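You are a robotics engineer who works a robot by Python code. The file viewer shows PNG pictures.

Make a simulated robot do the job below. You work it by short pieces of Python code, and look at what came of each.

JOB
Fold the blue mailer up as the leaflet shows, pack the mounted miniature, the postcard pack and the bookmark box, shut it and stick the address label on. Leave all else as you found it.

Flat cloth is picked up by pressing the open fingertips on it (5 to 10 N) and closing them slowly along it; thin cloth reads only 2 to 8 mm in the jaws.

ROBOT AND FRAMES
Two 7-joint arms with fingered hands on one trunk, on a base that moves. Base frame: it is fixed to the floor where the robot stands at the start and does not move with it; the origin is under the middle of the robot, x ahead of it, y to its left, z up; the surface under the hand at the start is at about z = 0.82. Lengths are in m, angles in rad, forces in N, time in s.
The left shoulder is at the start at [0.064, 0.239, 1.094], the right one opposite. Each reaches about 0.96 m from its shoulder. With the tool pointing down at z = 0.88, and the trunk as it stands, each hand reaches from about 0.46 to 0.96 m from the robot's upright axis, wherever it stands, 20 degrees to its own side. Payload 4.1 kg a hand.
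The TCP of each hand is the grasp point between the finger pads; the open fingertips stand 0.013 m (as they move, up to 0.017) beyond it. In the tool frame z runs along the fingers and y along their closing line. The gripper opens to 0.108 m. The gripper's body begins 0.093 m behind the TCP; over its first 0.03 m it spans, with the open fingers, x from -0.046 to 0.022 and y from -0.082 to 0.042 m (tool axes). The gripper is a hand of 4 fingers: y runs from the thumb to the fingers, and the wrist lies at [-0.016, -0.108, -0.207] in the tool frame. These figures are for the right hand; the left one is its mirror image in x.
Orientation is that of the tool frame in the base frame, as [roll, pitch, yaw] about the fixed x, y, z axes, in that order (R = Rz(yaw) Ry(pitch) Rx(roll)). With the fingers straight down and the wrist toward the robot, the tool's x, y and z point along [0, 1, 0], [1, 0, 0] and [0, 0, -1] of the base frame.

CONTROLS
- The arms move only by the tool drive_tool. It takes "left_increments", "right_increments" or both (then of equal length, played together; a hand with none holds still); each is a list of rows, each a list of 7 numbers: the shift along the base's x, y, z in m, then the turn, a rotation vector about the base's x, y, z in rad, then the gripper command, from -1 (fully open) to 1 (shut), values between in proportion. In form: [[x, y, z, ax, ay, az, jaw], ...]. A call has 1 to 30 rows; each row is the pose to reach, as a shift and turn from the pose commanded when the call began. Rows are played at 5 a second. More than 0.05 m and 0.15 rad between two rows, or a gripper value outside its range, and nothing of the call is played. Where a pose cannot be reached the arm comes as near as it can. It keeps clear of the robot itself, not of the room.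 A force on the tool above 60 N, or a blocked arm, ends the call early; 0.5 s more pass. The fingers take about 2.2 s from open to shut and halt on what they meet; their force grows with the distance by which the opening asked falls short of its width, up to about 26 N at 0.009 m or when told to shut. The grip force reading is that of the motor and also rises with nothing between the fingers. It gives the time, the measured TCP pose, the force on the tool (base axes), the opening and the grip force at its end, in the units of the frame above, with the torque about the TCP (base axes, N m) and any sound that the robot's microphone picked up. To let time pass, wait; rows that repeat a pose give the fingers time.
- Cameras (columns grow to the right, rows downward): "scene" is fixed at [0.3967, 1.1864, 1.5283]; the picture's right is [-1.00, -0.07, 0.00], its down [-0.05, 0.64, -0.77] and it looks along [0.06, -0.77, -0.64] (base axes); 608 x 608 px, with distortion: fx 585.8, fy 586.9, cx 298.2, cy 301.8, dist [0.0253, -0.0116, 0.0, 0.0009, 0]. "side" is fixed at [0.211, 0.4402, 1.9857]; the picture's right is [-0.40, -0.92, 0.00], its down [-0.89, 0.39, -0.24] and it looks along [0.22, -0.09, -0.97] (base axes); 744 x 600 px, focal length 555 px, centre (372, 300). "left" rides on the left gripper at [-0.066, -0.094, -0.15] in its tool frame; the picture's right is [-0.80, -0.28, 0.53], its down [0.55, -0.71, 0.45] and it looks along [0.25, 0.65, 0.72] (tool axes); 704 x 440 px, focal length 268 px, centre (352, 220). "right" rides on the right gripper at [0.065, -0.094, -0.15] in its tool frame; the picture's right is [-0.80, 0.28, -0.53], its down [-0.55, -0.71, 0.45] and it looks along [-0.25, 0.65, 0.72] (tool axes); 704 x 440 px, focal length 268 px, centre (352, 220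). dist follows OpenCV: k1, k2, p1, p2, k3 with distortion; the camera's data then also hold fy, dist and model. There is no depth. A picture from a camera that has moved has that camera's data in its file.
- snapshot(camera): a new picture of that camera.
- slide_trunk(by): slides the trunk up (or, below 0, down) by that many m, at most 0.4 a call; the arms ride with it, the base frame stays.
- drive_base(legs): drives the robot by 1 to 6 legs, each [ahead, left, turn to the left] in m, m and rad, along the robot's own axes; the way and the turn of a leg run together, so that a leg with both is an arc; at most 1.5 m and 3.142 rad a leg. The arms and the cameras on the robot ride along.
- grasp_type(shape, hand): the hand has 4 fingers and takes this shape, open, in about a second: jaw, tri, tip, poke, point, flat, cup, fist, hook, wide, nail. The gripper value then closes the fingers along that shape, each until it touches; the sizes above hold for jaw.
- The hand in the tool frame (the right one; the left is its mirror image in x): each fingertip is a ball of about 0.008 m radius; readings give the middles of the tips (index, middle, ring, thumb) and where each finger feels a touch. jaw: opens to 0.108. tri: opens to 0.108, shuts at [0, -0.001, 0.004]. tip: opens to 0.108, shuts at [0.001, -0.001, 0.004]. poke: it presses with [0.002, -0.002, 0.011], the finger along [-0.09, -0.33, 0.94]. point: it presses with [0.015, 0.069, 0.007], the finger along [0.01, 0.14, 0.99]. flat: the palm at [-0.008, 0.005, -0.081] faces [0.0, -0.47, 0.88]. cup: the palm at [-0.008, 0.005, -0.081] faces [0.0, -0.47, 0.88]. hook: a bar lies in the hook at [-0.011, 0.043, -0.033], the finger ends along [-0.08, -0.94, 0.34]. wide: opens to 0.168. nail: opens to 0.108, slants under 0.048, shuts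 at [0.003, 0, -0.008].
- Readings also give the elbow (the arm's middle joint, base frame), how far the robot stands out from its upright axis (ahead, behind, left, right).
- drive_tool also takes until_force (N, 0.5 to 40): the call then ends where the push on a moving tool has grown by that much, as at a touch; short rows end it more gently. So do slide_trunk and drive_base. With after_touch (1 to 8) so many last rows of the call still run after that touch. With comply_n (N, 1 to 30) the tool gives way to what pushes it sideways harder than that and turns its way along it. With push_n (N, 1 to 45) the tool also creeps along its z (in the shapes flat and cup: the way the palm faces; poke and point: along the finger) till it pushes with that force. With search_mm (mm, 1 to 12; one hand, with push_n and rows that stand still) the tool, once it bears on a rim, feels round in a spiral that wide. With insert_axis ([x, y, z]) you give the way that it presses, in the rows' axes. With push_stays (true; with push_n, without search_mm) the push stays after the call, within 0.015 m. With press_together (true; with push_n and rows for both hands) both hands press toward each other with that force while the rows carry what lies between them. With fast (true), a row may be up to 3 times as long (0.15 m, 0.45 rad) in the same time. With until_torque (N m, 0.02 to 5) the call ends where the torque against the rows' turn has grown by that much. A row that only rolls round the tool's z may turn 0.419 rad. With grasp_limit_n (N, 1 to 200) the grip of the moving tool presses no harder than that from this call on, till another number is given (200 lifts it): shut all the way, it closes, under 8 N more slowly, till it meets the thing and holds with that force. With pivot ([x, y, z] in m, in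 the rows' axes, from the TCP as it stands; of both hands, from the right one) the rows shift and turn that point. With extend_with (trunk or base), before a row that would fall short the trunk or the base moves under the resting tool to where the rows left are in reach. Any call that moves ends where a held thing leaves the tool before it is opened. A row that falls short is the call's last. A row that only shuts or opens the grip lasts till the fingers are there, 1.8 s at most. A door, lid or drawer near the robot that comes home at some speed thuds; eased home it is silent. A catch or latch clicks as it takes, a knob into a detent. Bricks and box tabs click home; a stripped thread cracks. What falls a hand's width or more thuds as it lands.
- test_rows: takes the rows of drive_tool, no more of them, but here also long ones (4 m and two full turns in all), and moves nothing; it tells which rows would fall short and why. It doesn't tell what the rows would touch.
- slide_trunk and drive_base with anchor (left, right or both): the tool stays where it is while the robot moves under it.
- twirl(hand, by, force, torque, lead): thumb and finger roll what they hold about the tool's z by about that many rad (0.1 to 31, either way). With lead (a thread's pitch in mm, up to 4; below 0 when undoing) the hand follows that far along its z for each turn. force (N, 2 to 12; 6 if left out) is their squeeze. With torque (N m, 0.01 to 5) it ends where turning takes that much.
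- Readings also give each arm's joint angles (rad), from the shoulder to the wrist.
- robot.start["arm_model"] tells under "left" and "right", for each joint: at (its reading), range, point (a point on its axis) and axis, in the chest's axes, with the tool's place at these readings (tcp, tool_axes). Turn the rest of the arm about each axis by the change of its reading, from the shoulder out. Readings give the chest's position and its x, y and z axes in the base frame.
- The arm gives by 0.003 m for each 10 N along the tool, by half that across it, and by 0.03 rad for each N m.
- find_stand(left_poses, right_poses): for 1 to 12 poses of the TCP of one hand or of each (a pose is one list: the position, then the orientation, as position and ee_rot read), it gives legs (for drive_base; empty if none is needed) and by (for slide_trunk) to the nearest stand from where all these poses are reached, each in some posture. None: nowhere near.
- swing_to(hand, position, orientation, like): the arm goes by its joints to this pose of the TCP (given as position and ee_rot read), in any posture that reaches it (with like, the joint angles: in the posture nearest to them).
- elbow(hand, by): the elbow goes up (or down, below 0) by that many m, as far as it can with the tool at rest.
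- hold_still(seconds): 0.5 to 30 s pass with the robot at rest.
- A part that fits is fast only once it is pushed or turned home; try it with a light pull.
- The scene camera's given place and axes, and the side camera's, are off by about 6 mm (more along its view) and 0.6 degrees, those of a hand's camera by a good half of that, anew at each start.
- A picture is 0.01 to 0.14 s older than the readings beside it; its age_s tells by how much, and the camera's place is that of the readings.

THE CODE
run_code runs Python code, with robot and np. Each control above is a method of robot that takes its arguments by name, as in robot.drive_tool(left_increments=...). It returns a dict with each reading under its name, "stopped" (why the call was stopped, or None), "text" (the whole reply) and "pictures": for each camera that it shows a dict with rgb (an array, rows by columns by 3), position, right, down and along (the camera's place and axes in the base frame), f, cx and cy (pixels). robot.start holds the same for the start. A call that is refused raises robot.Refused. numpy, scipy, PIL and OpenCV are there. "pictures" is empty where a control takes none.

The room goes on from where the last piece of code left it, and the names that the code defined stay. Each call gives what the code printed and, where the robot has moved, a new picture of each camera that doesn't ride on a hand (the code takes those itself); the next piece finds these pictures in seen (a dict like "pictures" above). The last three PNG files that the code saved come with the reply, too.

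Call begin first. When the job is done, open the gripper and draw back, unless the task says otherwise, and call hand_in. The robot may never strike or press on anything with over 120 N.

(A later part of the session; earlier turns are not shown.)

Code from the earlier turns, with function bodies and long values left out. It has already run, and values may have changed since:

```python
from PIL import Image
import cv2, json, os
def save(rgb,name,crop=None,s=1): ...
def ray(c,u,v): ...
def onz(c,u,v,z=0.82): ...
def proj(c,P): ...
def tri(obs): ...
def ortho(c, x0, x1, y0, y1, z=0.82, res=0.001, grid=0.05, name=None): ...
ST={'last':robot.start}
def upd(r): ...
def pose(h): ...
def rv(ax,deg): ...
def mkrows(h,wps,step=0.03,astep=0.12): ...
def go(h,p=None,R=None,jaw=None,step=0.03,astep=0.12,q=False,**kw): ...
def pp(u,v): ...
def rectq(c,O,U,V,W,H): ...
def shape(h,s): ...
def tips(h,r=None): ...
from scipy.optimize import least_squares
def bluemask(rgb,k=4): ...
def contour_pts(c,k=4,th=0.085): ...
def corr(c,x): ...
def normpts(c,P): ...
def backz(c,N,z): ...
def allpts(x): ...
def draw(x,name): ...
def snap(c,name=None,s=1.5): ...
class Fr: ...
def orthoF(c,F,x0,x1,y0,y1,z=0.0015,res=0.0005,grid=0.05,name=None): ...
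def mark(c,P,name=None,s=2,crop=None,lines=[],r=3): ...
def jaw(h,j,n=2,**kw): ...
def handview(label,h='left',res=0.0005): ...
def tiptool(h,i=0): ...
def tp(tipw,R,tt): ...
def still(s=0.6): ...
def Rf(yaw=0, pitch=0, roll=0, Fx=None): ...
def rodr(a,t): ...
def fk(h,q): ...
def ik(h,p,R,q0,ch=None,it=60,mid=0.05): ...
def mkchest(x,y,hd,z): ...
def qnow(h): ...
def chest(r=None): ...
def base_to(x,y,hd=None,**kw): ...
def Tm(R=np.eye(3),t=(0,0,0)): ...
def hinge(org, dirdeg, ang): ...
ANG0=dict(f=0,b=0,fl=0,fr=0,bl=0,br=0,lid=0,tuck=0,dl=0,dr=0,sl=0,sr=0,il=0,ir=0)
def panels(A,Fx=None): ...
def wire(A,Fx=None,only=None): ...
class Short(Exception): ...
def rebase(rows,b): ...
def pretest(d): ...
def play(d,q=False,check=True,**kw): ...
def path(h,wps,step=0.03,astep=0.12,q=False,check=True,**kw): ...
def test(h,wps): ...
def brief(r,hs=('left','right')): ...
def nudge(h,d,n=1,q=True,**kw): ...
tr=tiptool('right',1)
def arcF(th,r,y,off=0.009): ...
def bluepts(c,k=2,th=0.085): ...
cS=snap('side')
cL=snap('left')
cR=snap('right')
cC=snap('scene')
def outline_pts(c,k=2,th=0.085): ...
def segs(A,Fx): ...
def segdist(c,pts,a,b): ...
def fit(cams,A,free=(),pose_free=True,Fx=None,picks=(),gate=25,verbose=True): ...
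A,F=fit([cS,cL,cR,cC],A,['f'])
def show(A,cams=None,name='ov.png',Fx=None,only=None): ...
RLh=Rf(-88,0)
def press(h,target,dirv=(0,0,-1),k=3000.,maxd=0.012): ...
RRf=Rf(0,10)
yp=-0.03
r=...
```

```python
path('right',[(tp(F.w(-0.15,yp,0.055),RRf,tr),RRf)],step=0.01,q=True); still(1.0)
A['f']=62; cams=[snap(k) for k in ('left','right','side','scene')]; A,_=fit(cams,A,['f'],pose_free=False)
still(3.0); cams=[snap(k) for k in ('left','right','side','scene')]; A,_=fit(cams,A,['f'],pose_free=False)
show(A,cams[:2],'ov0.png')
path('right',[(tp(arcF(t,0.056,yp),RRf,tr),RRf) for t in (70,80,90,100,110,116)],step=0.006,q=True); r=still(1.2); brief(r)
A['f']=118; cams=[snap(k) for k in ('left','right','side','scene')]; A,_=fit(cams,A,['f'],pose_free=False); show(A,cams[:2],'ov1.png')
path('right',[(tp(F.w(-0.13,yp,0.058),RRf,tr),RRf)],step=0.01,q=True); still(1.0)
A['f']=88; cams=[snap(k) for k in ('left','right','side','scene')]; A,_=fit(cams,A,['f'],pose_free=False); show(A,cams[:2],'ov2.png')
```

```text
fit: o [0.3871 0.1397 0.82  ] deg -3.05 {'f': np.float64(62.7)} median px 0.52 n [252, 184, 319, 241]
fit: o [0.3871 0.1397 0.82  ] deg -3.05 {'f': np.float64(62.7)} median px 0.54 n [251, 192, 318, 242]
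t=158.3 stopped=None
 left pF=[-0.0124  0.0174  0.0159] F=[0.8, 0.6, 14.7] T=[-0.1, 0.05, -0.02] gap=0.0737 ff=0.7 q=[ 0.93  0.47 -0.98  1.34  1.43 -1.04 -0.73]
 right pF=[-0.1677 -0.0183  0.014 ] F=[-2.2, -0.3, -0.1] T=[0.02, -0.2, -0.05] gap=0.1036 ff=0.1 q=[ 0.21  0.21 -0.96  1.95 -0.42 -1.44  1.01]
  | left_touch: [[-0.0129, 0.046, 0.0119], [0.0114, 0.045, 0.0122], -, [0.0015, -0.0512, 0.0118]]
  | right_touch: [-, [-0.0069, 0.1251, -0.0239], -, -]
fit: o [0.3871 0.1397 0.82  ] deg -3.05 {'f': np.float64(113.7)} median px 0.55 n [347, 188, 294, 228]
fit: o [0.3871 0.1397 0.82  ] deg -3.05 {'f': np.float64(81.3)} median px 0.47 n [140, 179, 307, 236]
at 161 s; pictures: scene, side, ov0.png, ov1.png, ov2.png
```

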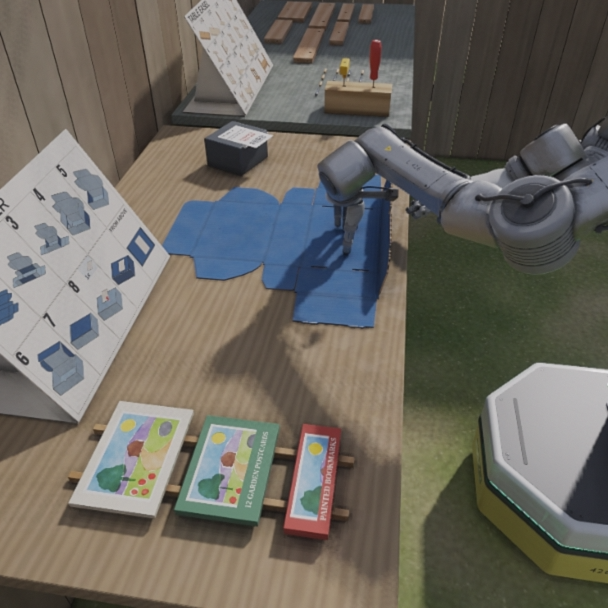

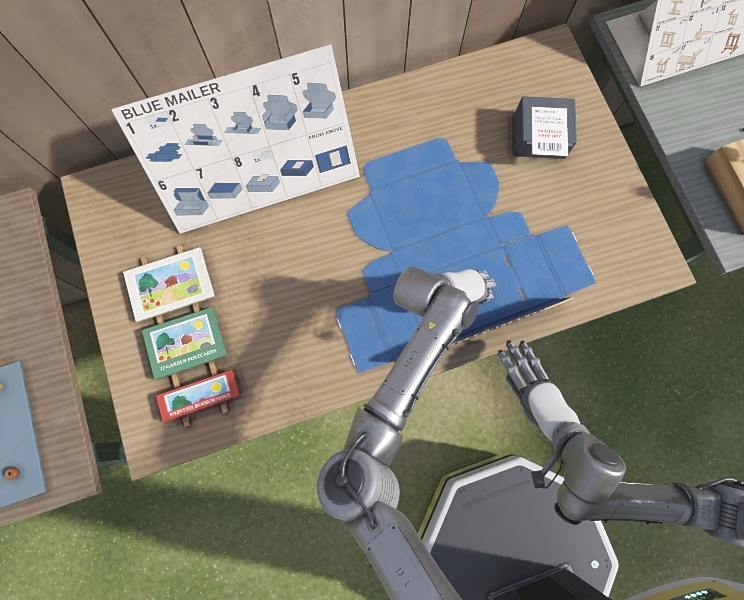

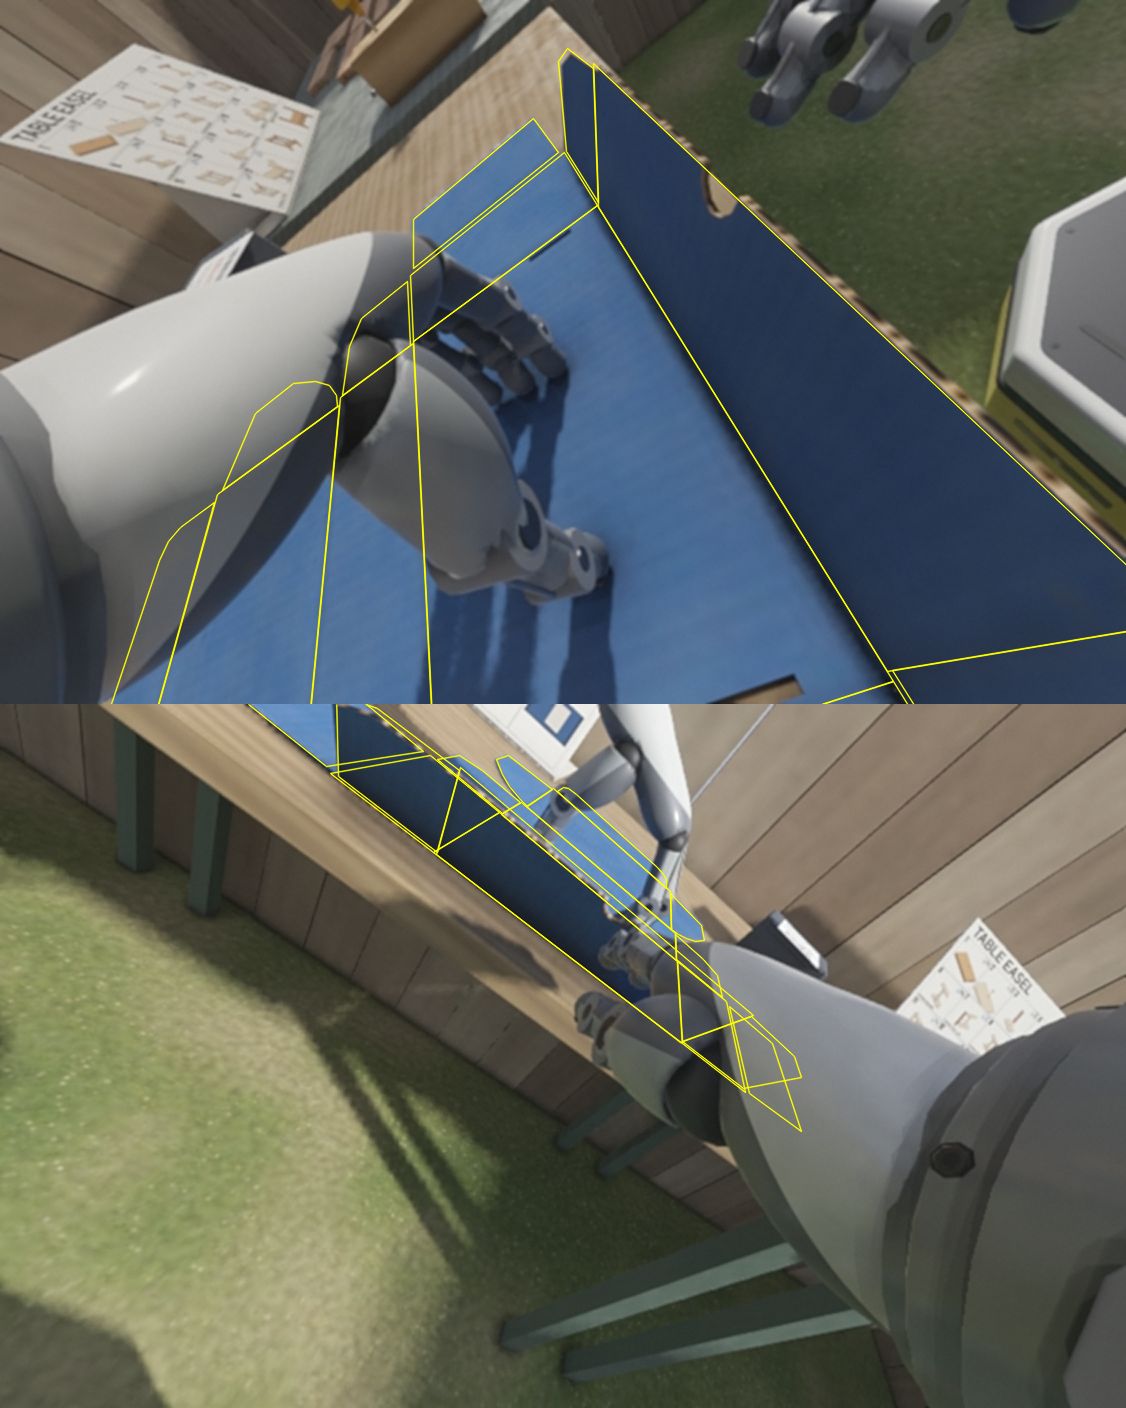

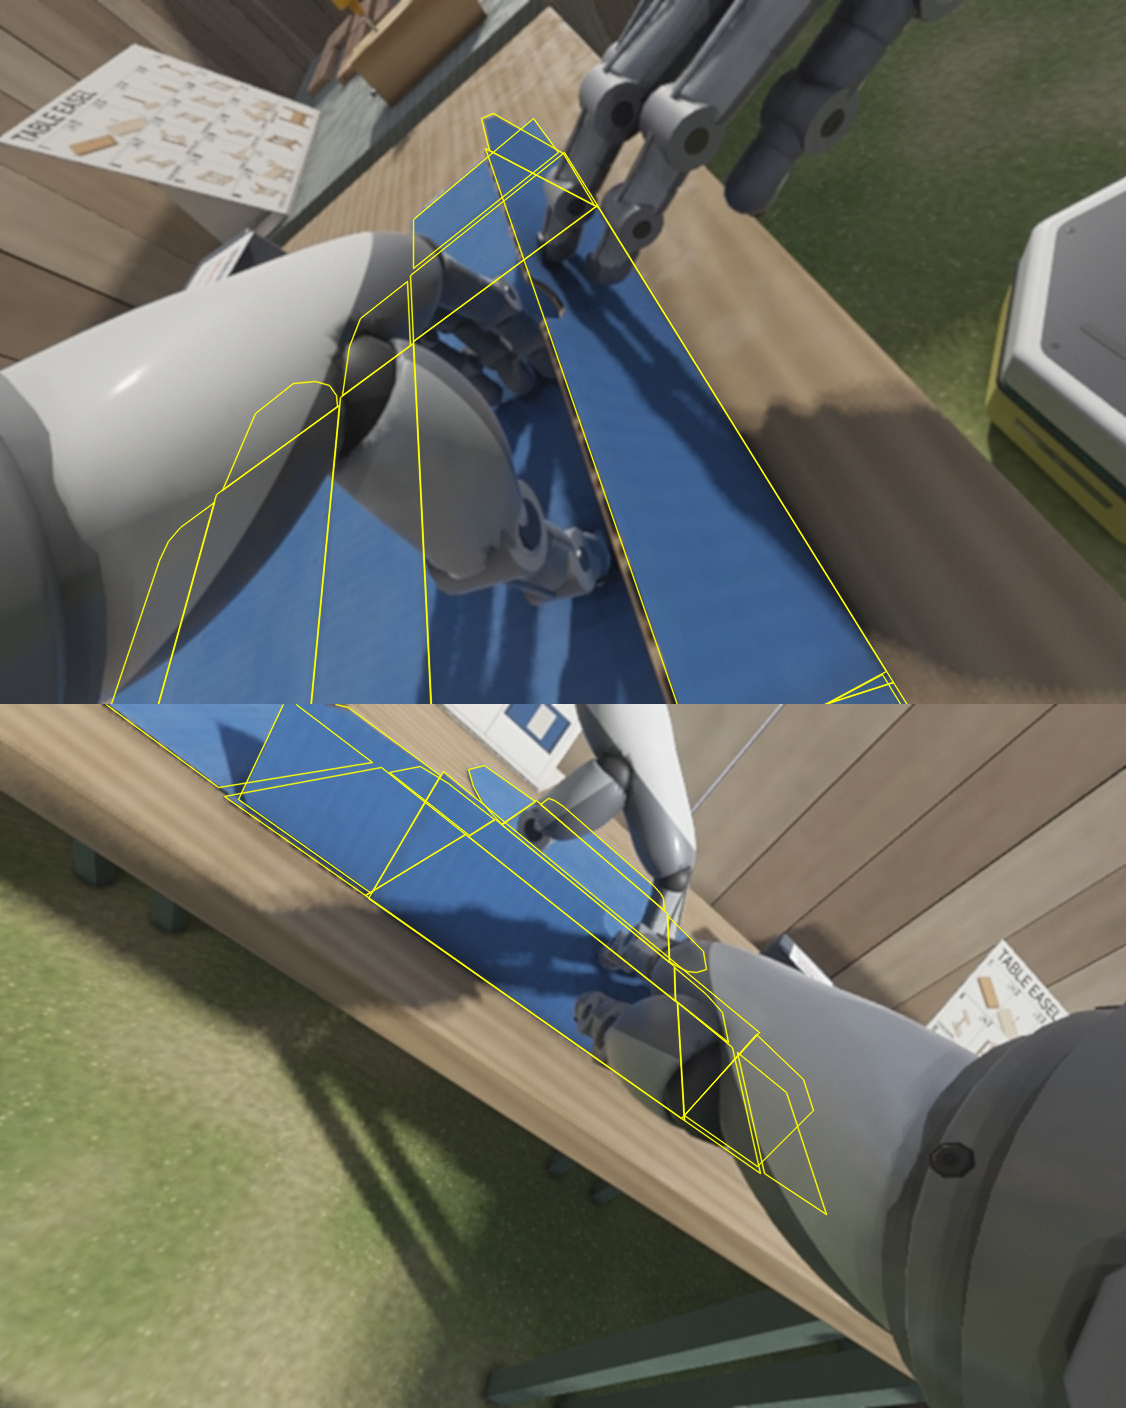

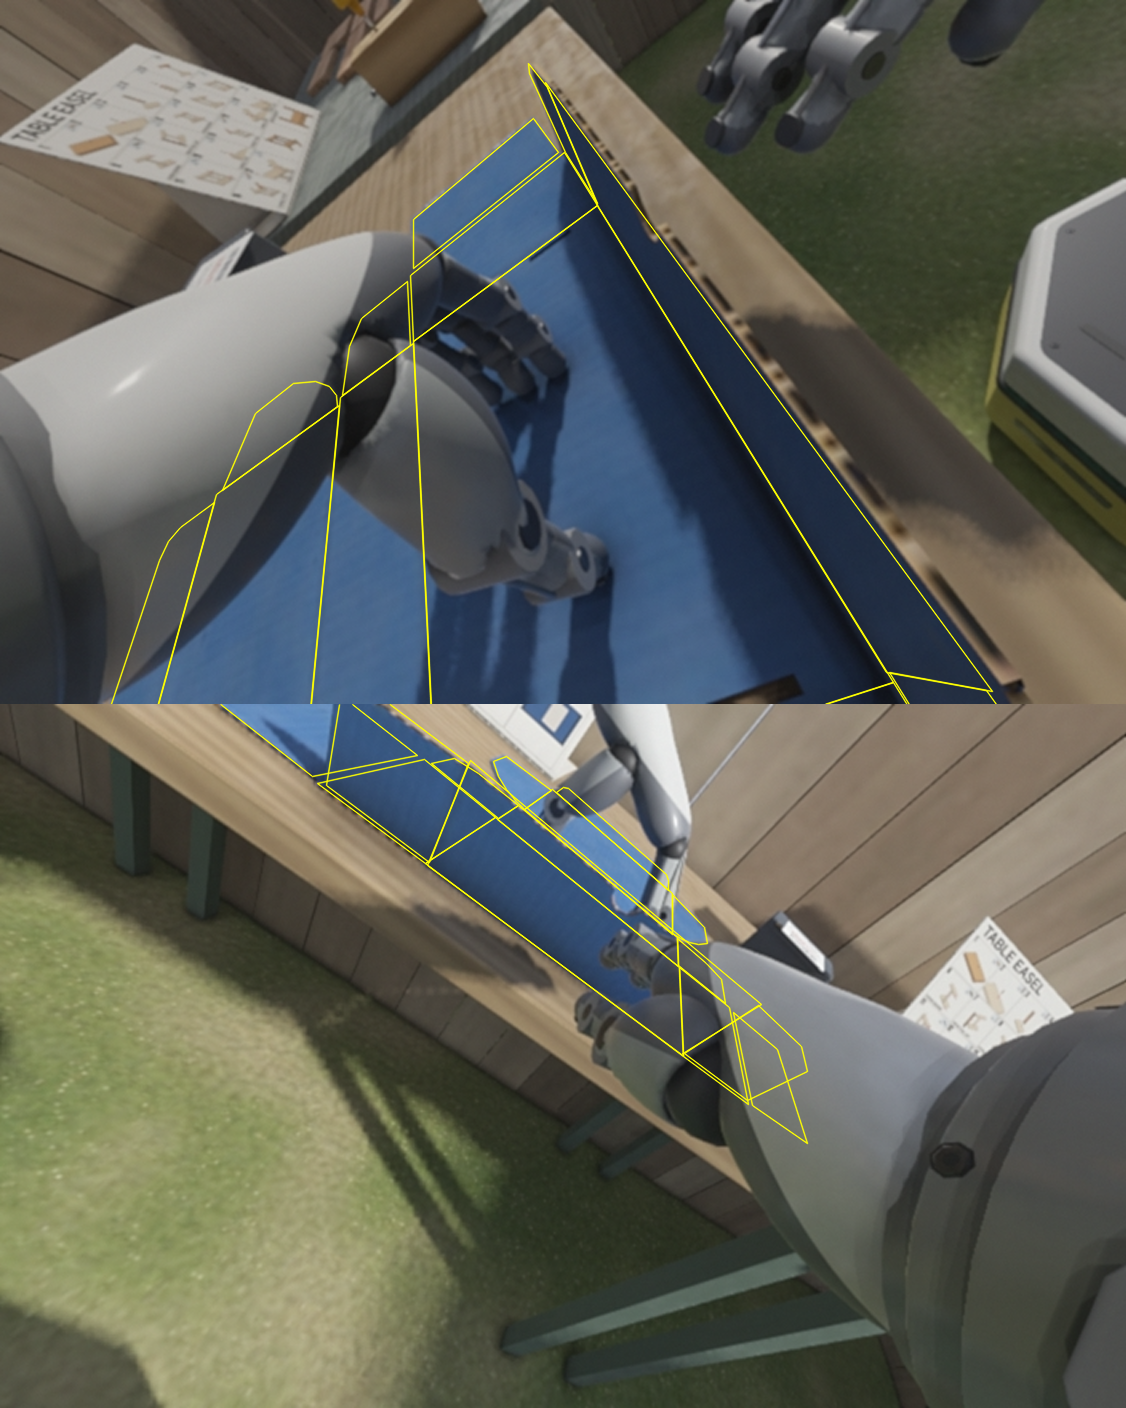

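```python
path('right',[(tp(arcF(t,0.056,yp),RRf,tr),RRf) for t in (85,95,105,115,121,125)],step=0.006,q=True); r=still(1.0); brief(r)
A['f']=123; cams=[snap(k) for k in ('left','right','side','scene')]; A,_=fit(cams,A,['f'],pose_free=False)
path('right',[(tp(F.w(-0.13,yp,0.058),RRf,tr),RRf)],step=0.01,q=True); still(1.0)
A['f']=89; cams=[snap(k) for k in ('left','right','side','scene')]; A,_=fit(cams,A,['f'],pose_free=False); show(A,cams[:2],'ov2.png')
```

```text
t=165.8 stopped=None
 left pF=[-0.0125  0.0174  0.0159] F=[1.1, 0.1, 13.9] T=[-0.08, 0.03, 0.0] gap=0.0739 ff=0.5 q=[ 0.93  0.47 -0.98  1.34  1.43 -1.03 -0.73]
 right pF=[-0.1605 -0.0192  0.0121] F=[-2.5, 0.7, 0.6] T=[-0.04, -0.26, 0.06] gap=0.1036 ff=0.0 q=[ 0.23  0.21 -0.95  1.92 -0.39 -1.42  1.02]
  | left_touch: [[-0.0135, 0.0471, 0.0115], [0.0118, 0.0447, 0.0123], -, [0.0008, -0.0508, 0.0121]]
  | right_touch: [-, [-0.0083, 0.1237, -0.0202], -, -]
fit: o [0.3871 0.1397 0.82  ] deg -3.05 {'f': np.float64(126.4)} median px 0.48 n [223, 208, 295, 231]
fit: o [0.3871 0.1397 0.82  ] deg -3.05 {'f': np.float64(90.4)} median px 0.48 n [205, 164, 265, 234]
at 169 s; pictures: scene, side, ov2.png
```

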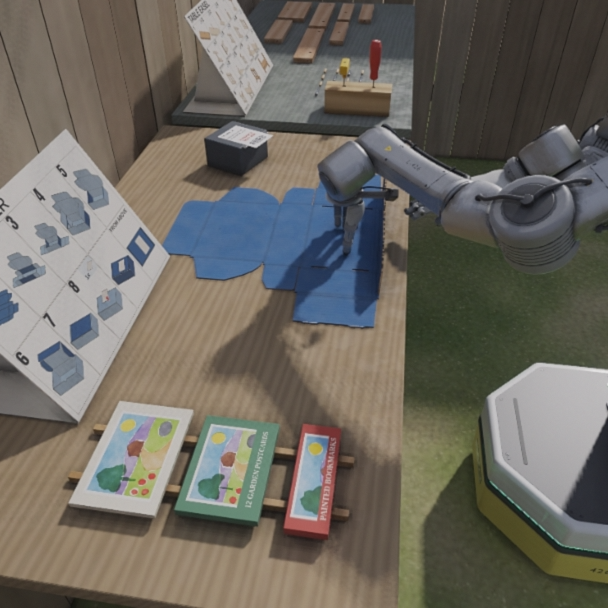

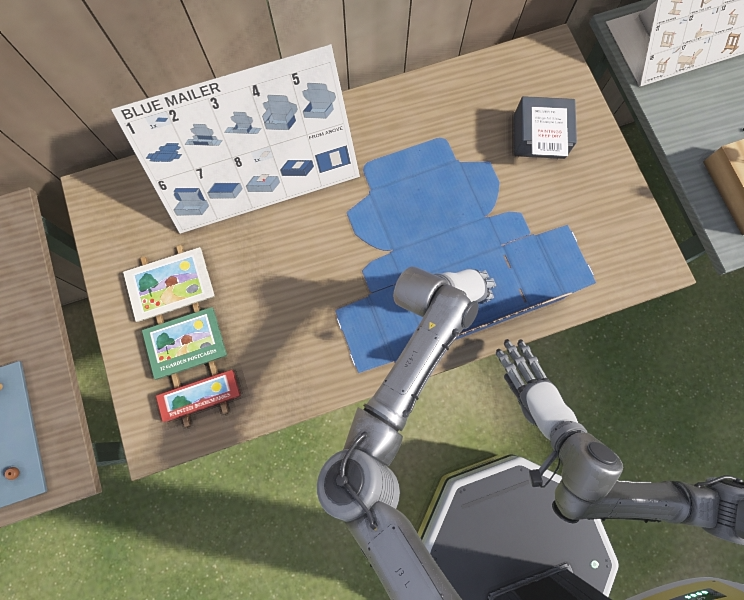

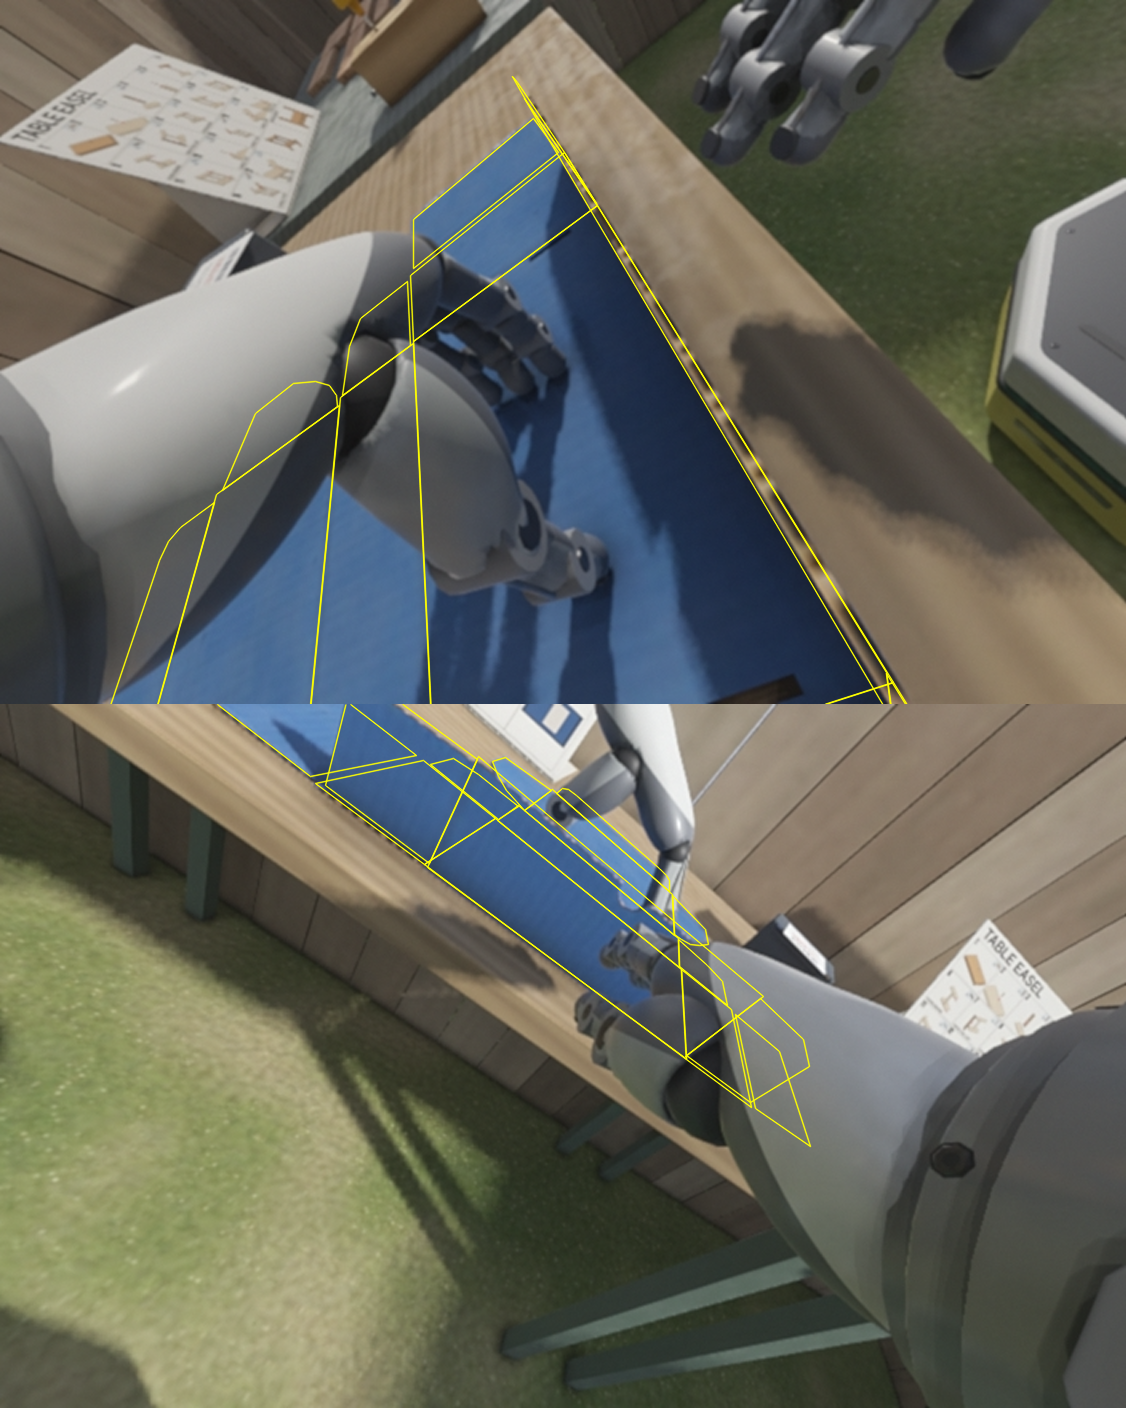

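```python
A['f']=90
path('right',[(tp(F.w(-0.15,-0.10,0.10),RRf,tr),RRf),(F.w(-0.12,-0.28,0.15),Rf(20,0))],q=True)
nudge('left',[0,0,0.03],3); go('left',F.w(0.0,0.06,0.13),RLh,q=True)
shape('right','nail'); jaw('right',0.3); r=still(1.0); print(r['right_fingertips'])
Rn=Rf(0,-8)
PR=[(F.w(0.36,-0.02,0.0),Rn),(F.w(0.30,-0.02,0.15),Rn),(F.w(0.2,-0.02,0.26),Rn),(F.w(0.05,-0.02,0.28),Rf(0,0))]
PL=[(F.w(0.02,0.07,0.015),RLh),(F.w(0.02,0.24,0.015),Rf(-40,0))]
for z in (1.1,1.2,1.28):
  for bx in (-0.2,-0.15,-0.1):
    for by in (0.2,):
        ch=mkchest(bx,by,-0.06,z)
        print(z,bx,by,np.round([ik('left',p,R,qnow('left'),ch)[1] for p,R in PL],3),np.round([ik('right',p,R,qnow('right'),ch)[1] for p,R in PR],3))
```

```text
t=173.2 stopped=stopped in row 3 (left hand): the held thing left the tool; the commanded pose is now the 
 left pF=[-0.0138  0.0171  0.0195] F=[0.4, -0.3, 0.5] T=[0.01, 0.0, 0.02] gap=0.0761 ff=0.1 q=[ 0.93  0.48 -0.98  1.36  1.42 -1.05 -0.71]
right nail tips [[0.0009, 0.0616, 0.0021], [-0.0081, -0.004, -0.0484], [-0.0276, -0.0078, -0.0551], [-0.0071, -0.0578, 0.0031]] gap 0.1008
[[0.0007, 0.0265, -0.0075], [-0.0096, -0.0039, -0.0513], [-0.0278, -0.0081, -0.0602], [-0.0013, -0.0282, -0.0092]]
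1.1 -0.2 0.2 [0. 0.] [0.092 0.019 0.    0.   ]
1.1 -0.15 0.2 [0. 0.] [0.031 0.    0.    0.   ]
1.1 -0.1 0.2 [0. 0.] [0. 0. 0. 0.]
1.2 -0.2 0.2 [0. 0.] [0.121 0.019 0.    0.   ]
1.2 -0.15 0.2 [0. 0.] [0.052 0.    0.    0.   ]
1.2 -0.1 0.2 [0. 0.] [0. 0. 0. 0.]
1.28 -0.2 0.2 [0. 0.] [0.157 0.029 0.    0.   ]
1.28 -0.15 0.2 [0. 0.] [0.094 0.    0.    0.   ]
1.28 -0.1 0.2 [0. 0.] [0.031 0.    0.    0.   ]
at 180 s; pictures: scene, side
```

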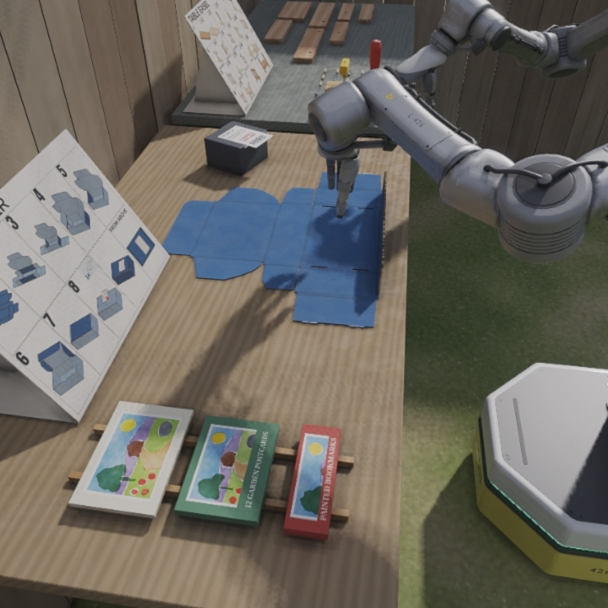

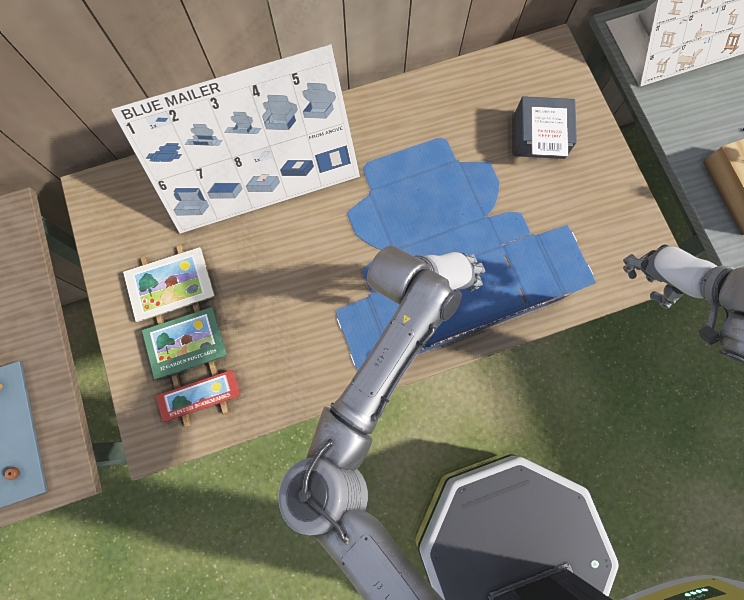

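```python
go('left',F.w(-0.14,0.25,0.16),Rf(-60,0),q=True)
r=upd(robot.slide_trunk(by=-0.04))
base_to(-0.08,0.20)
brief(ST['last']); print(chest()[0])
cams=[snap(k) for k in ('left','side','scene')]; A,F=fit(cams,A,[])
RLh=Rf(-88,0); Rn=Rf(0,-8)
go('left',F.w(0.01,0.10,0.11),RLh,q=True)
go('left',F.w(0.01,0.065,0.02),RLh,q=True); press('left',15,maxd=0.014)
test('right',[(F.w(0.3,-0.10,0.16),Rf(10,0)),(F.w(0.355,-0.03,0.04),Rn),(F.w(0.355,-0.03,0.0),Rn)])
```

```text
base [-0.0812, 0.1981, -0.078] None
t=185.6 stopped=None
 left pF=[0.0644 0.2714 0.119 ] F=[0.0, -0.6, 0.4] T=[0.03, -0.02, -0.02] gap=0.0761 ff=0.0 q=[ 0.54  1.24 -0.67  2.26  1.29 -0.97 -0.01]
 right pF=[ 0.0871 -0.259   0.1116] F=[0.6, 0.3, -0.7] T=[0.02, 0.01, 0.0] gap=0.0389 ff=0.1 q=[ 0.32  0.88 -0.37  2.26  0.73 -1.4   0.5 ]
[-0.0753  0.1983  1.2348]
fit: o [0.3879 0.1404 0.82  ] deg -2.96 {} median px 0.57 n [342, 266, 202]
left press 14.8 N after 0.0105 ['left_touch: [-, [0.0101, 0.0445, 0.0128], -, [0.0022, -0.0517, 0.0122]]']
every row is in reach
at 195 s; pictures: scene, side
```

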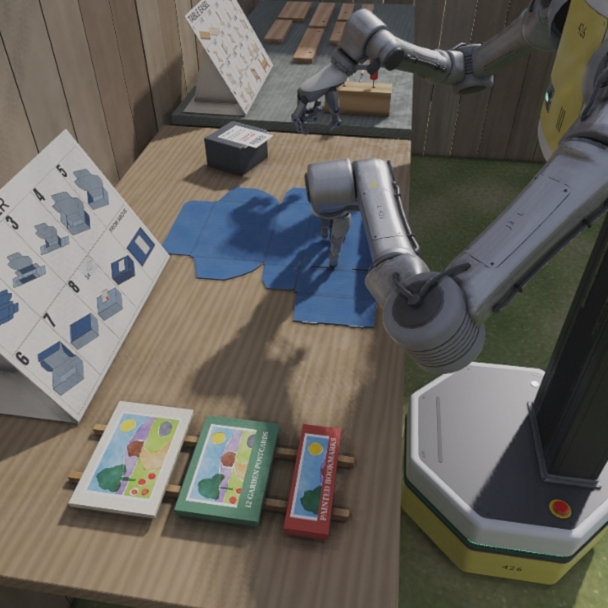

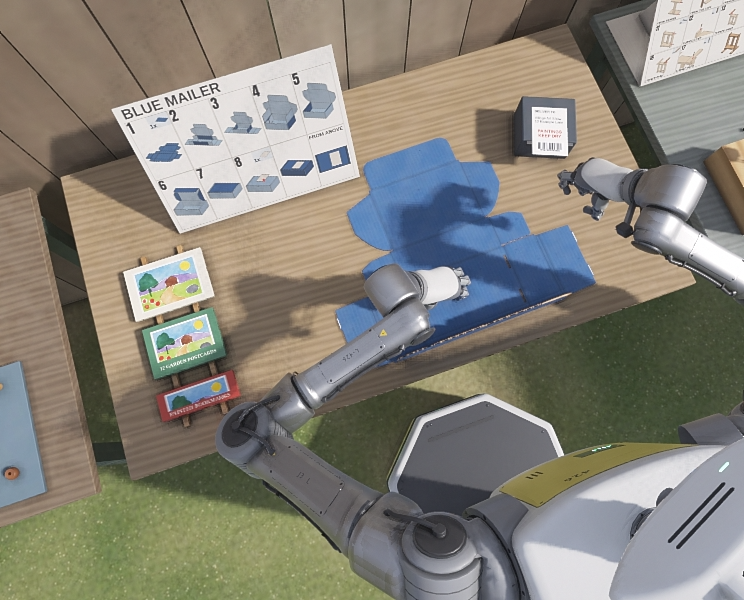

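```python
print(ST['last']['left_elbow'],ST['last']['right_elbow'])
tr=tiptool('right',0); yn=-0.03
path('right',[(F.w(0.2,-0.15,0.17),Rf(10,0)),(F.w(0.33,-0.05,0.12),Rf(5,0)),(tp(F.w(0.387,yn,0.025),Rn,tr),Rn)]); still(); tr=tiptool('right',0)
r=go('right',tp(F.w(0.387,yn,0.0),Rn,tr),Rn,step=0.002,until_force=2.5); r=still(); brief(r); print(F.l(tips('right')))
c=snap('right'); mark(c,tips('right'),'r.png',lines=wire(A),s=4,crop=(220,130,480,380));
c=snap('scene'); mark(c,[],'s.png',s=6,crop=(130,150,260,280));
```

```text
[0.274, 0.6254, 1.0252] [0.0907, -0.3332, 1.0069]
t=198.9 stopped=None
 right pF=[ 0.3577 -0.0312  0.0219] F=[-0.2, 0.6, 0.8] T=[0.0, -0.01, -0.01] gap=0.0389 ff=0.0 q=[ 1.1   0.13 -0.77  0.73  0.52 -1.12  0.71]
  | left_touch: [[-0.0134, 0.0495, 0.0124], [0.0112, 0.0466, 0.0128], -, [0.0008, -0.0509, 0.0113]]
t=202.2 stopped=stopped in row 11 (right hand): the force on the tool changed by as much as was asked; the
 right pF=[ 0.3624 -0.0316  0.0035] F=[-0.4, -1.4, 2.4] T=[0.0, -0.12, -0.02] gap=0.0375 ff=0.0 q=[ 1.11  0.1  -0.78  0.64  0.53 -1.05  0.69]
  | left_touch: [-, [0.0116, 0.0484, 0.0145], -, -]
  | right_touch: [[0.0037, 0.0225, 0.0002], -, -, -]
t=202.8 stopped=None
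 left pF=[0.0106 0.0646 0.0162] F=[-0.4, -0.1, 2.5] T=[0.0, -0.04, 0.02] gap=0.0784 ff=0.1 q=[ 0.68  0.75 -1.03  2.14  1.09 -1.05 -0.2 ]
 right pF=[ 0.3623 -0.0314  0.0037] F=[-0.8, 0.5, 2.5] T=[0.01, -0.06, -0.02] gap=0.0378 ff=0.0 q=[ 1.11  0.1  -0.78  0.64  0.53 -1.05  0.69]
  | left_touch: [-, [0.0109, 0.047, 0.0134], -, [0.0022, -0.0519, 0.0123]]
  | right_touch: [[0.0031, 0.0242, 0.0017], -, -, -]
[[ 0.3892 -0.0315  0.0077]
 [ 0.3653 -0.041   0.0551]
 [ 0.3621 -0.0587  0.0634]
 [ 0.3356 -0.0327  0.0166]]
at 203 s; pictures: scene, side, r.png, s.png
```

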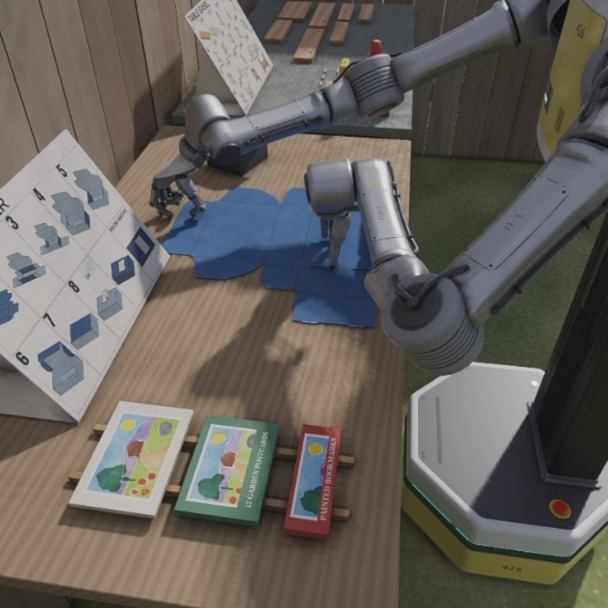

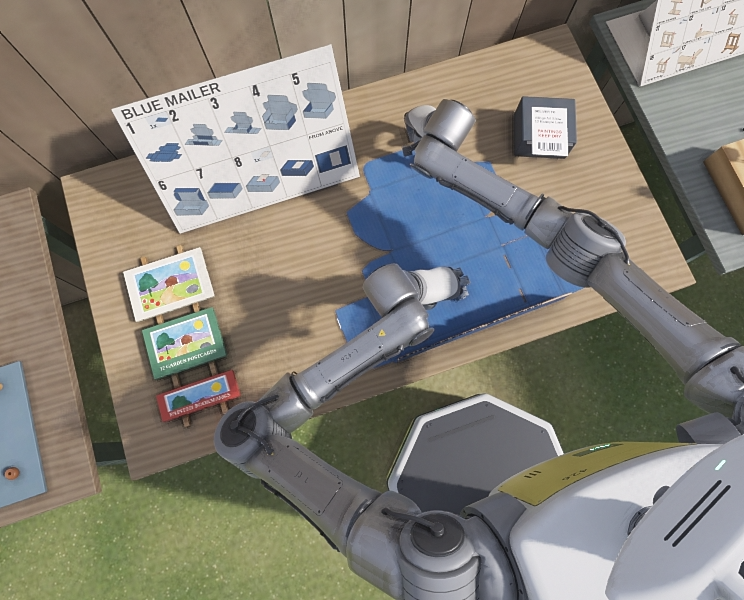

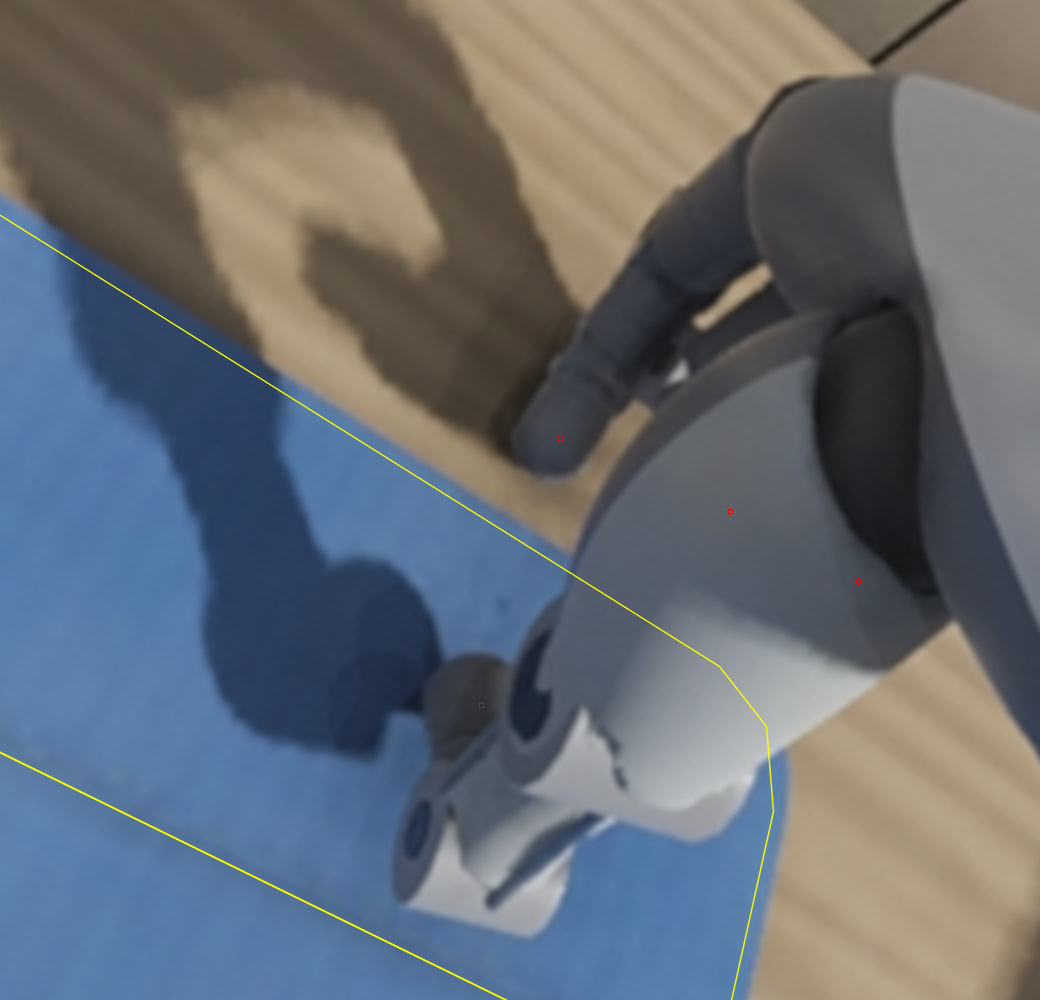

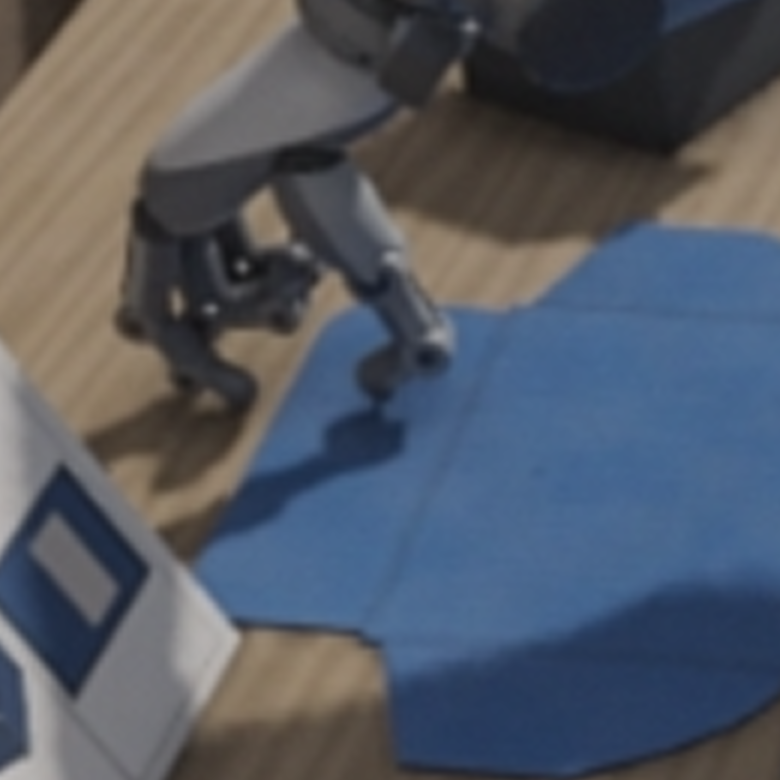

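```python
press('left',15)
ex=F.R.apply([1,0,0]); ey=F.R.apply([0,1,0]); ez=np.array([0,0,1.])
for i in range(5):
    nudge('right',-ex*0.004,2); r=still(0.8); print(F.l(tips('right')[0]),r['right_force'],r.get('right_touch'),r['left_force'])
c=snap('right'); mark(c,tips('right'),'r.png',lines=wire(A),s=4,crop=(220,130,480,380));
c=snap('scene'); mark(c,[],'s.png',s=6,crop=(130,150,260,280));
```

```text
left press 15.6 N after 0.0063 ['left_touch: [-, [0.0104, 0.0451, 0.0132], -, [0.0025, -0.0523, 0.0115]]']
[ 0.3834 -0.0302  0.0088] [0.4, -0.1, 1.3] [[0.0044, 0.0242, 0.0012], None, None, None] [-1.1, 1.5, 16.2]
[ 0.3788 -0.0296  0.0076] [1.1, 0.2, 1.8] [[0.0036, 0.0244, 0.0021], None, None, None] [-1.0, 3.2, 15.6]
[ 0.378  -0.0292  0.0101] [2.9, -0.7, 1.0] [[0.0, 0.0237, -0.0006], None, None, None] [-2.7, 2.4, 16.7]
[ 0.3773 -0.0316  0.0084] [8.9, -0.1, 2.3] [[-0.0017, 0.0258, -0.0002], None, None, None] [-3.3, 2.3, 16.6]
[ 0.3714 -0.0304  0.0102] [11.0, -3.6, 1.4] [[-0.0046, 0.0236, -0.0014], None, None, None] [-4.5, 0.7, 18.1]
at 215 s; pictures: scene, side, r.png, s.png
```

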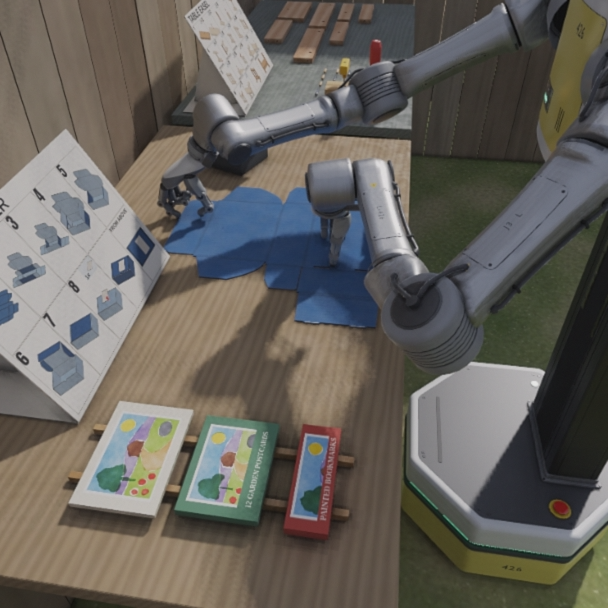

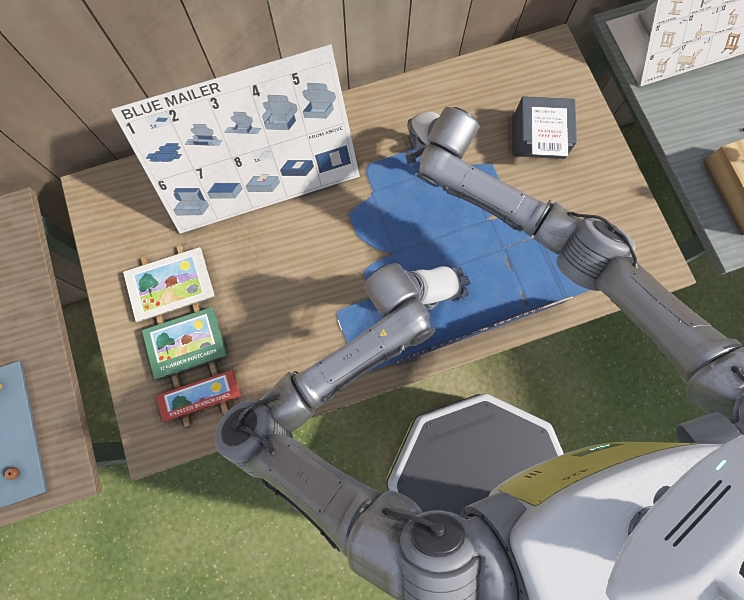

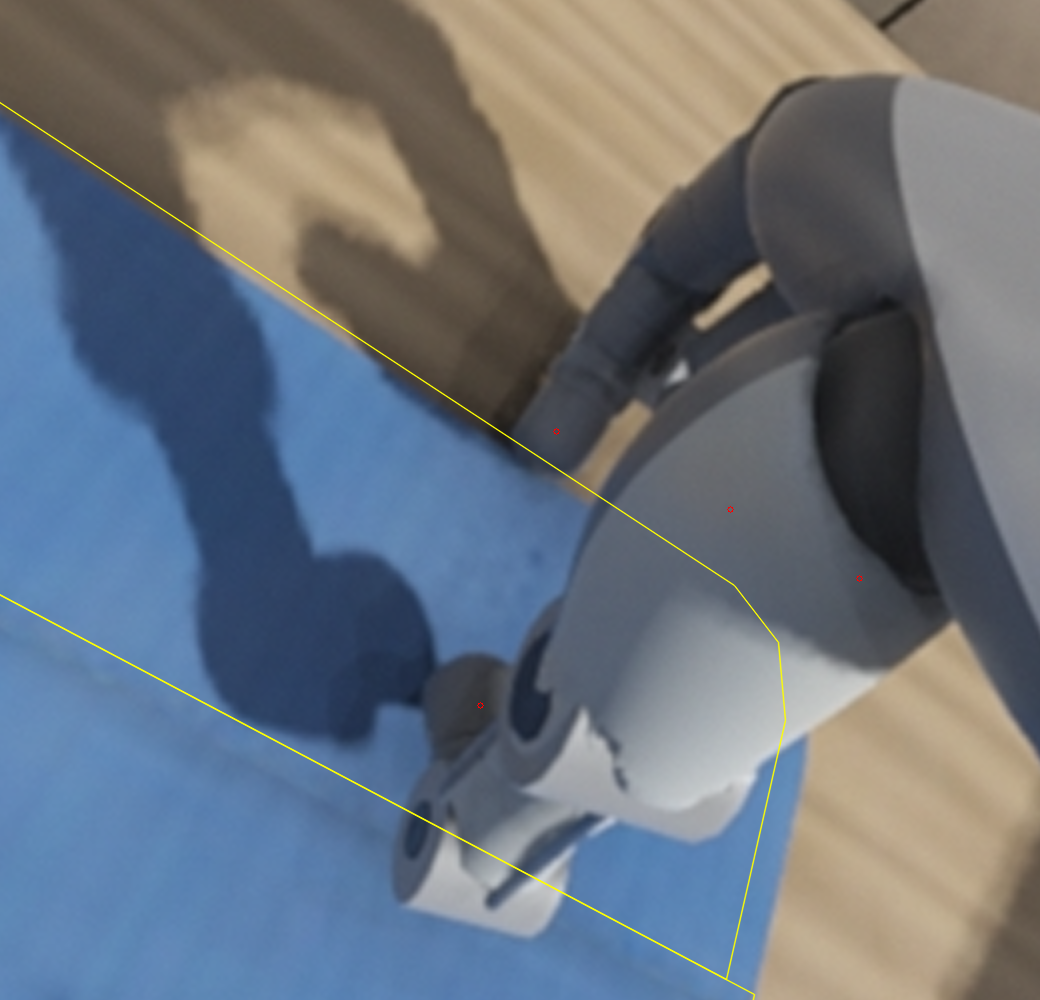

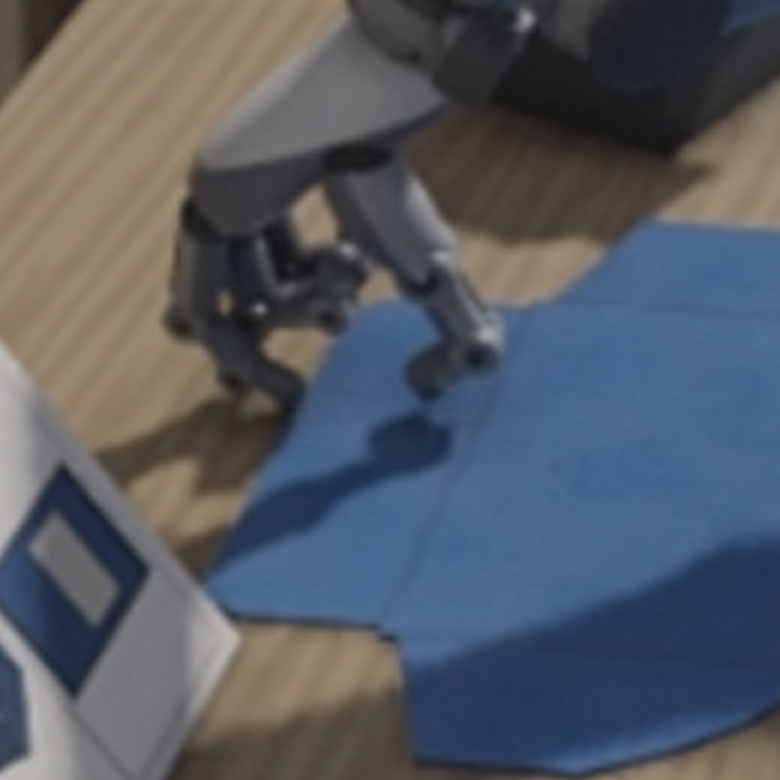

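```python
nudge('right',ex*0.002,1); r=still(0.6); print(r['right_force'])
for i in range(2):
    nudge('right',ez*0.008-ex*0.0003,3); r=still(0.8); print(F.l(tips('right')[0]),r['right_force'],r.get('right_touch'),r['left_force'])
c=snap('right'); mark(c,tips('right'),'r.png',lines=wire(A),s=4,crop=(220,130,480,380));
c=snap('scene'); mark(c,[],'s.png',s=6,crop=(130,150,260,280));
```

```text
[9.2, -4.2, 0.2]
[ 0.3674 -0.0311  0.0177] [7.1, -2.3, -0.4] [[-0.0018, 0.0231, 0.0005], None, None, None] [-4.0, -3.1, 15.9]
[ 0.3689 -0.0296  0.0236] [3.5, -1.3, -0.4] [[-0.0017, 0.0236, 0.0012], None, None, None] [-3.1, -0.3, 16.4]
at 220 s; pictures: scene, side, r.png, s.png
```

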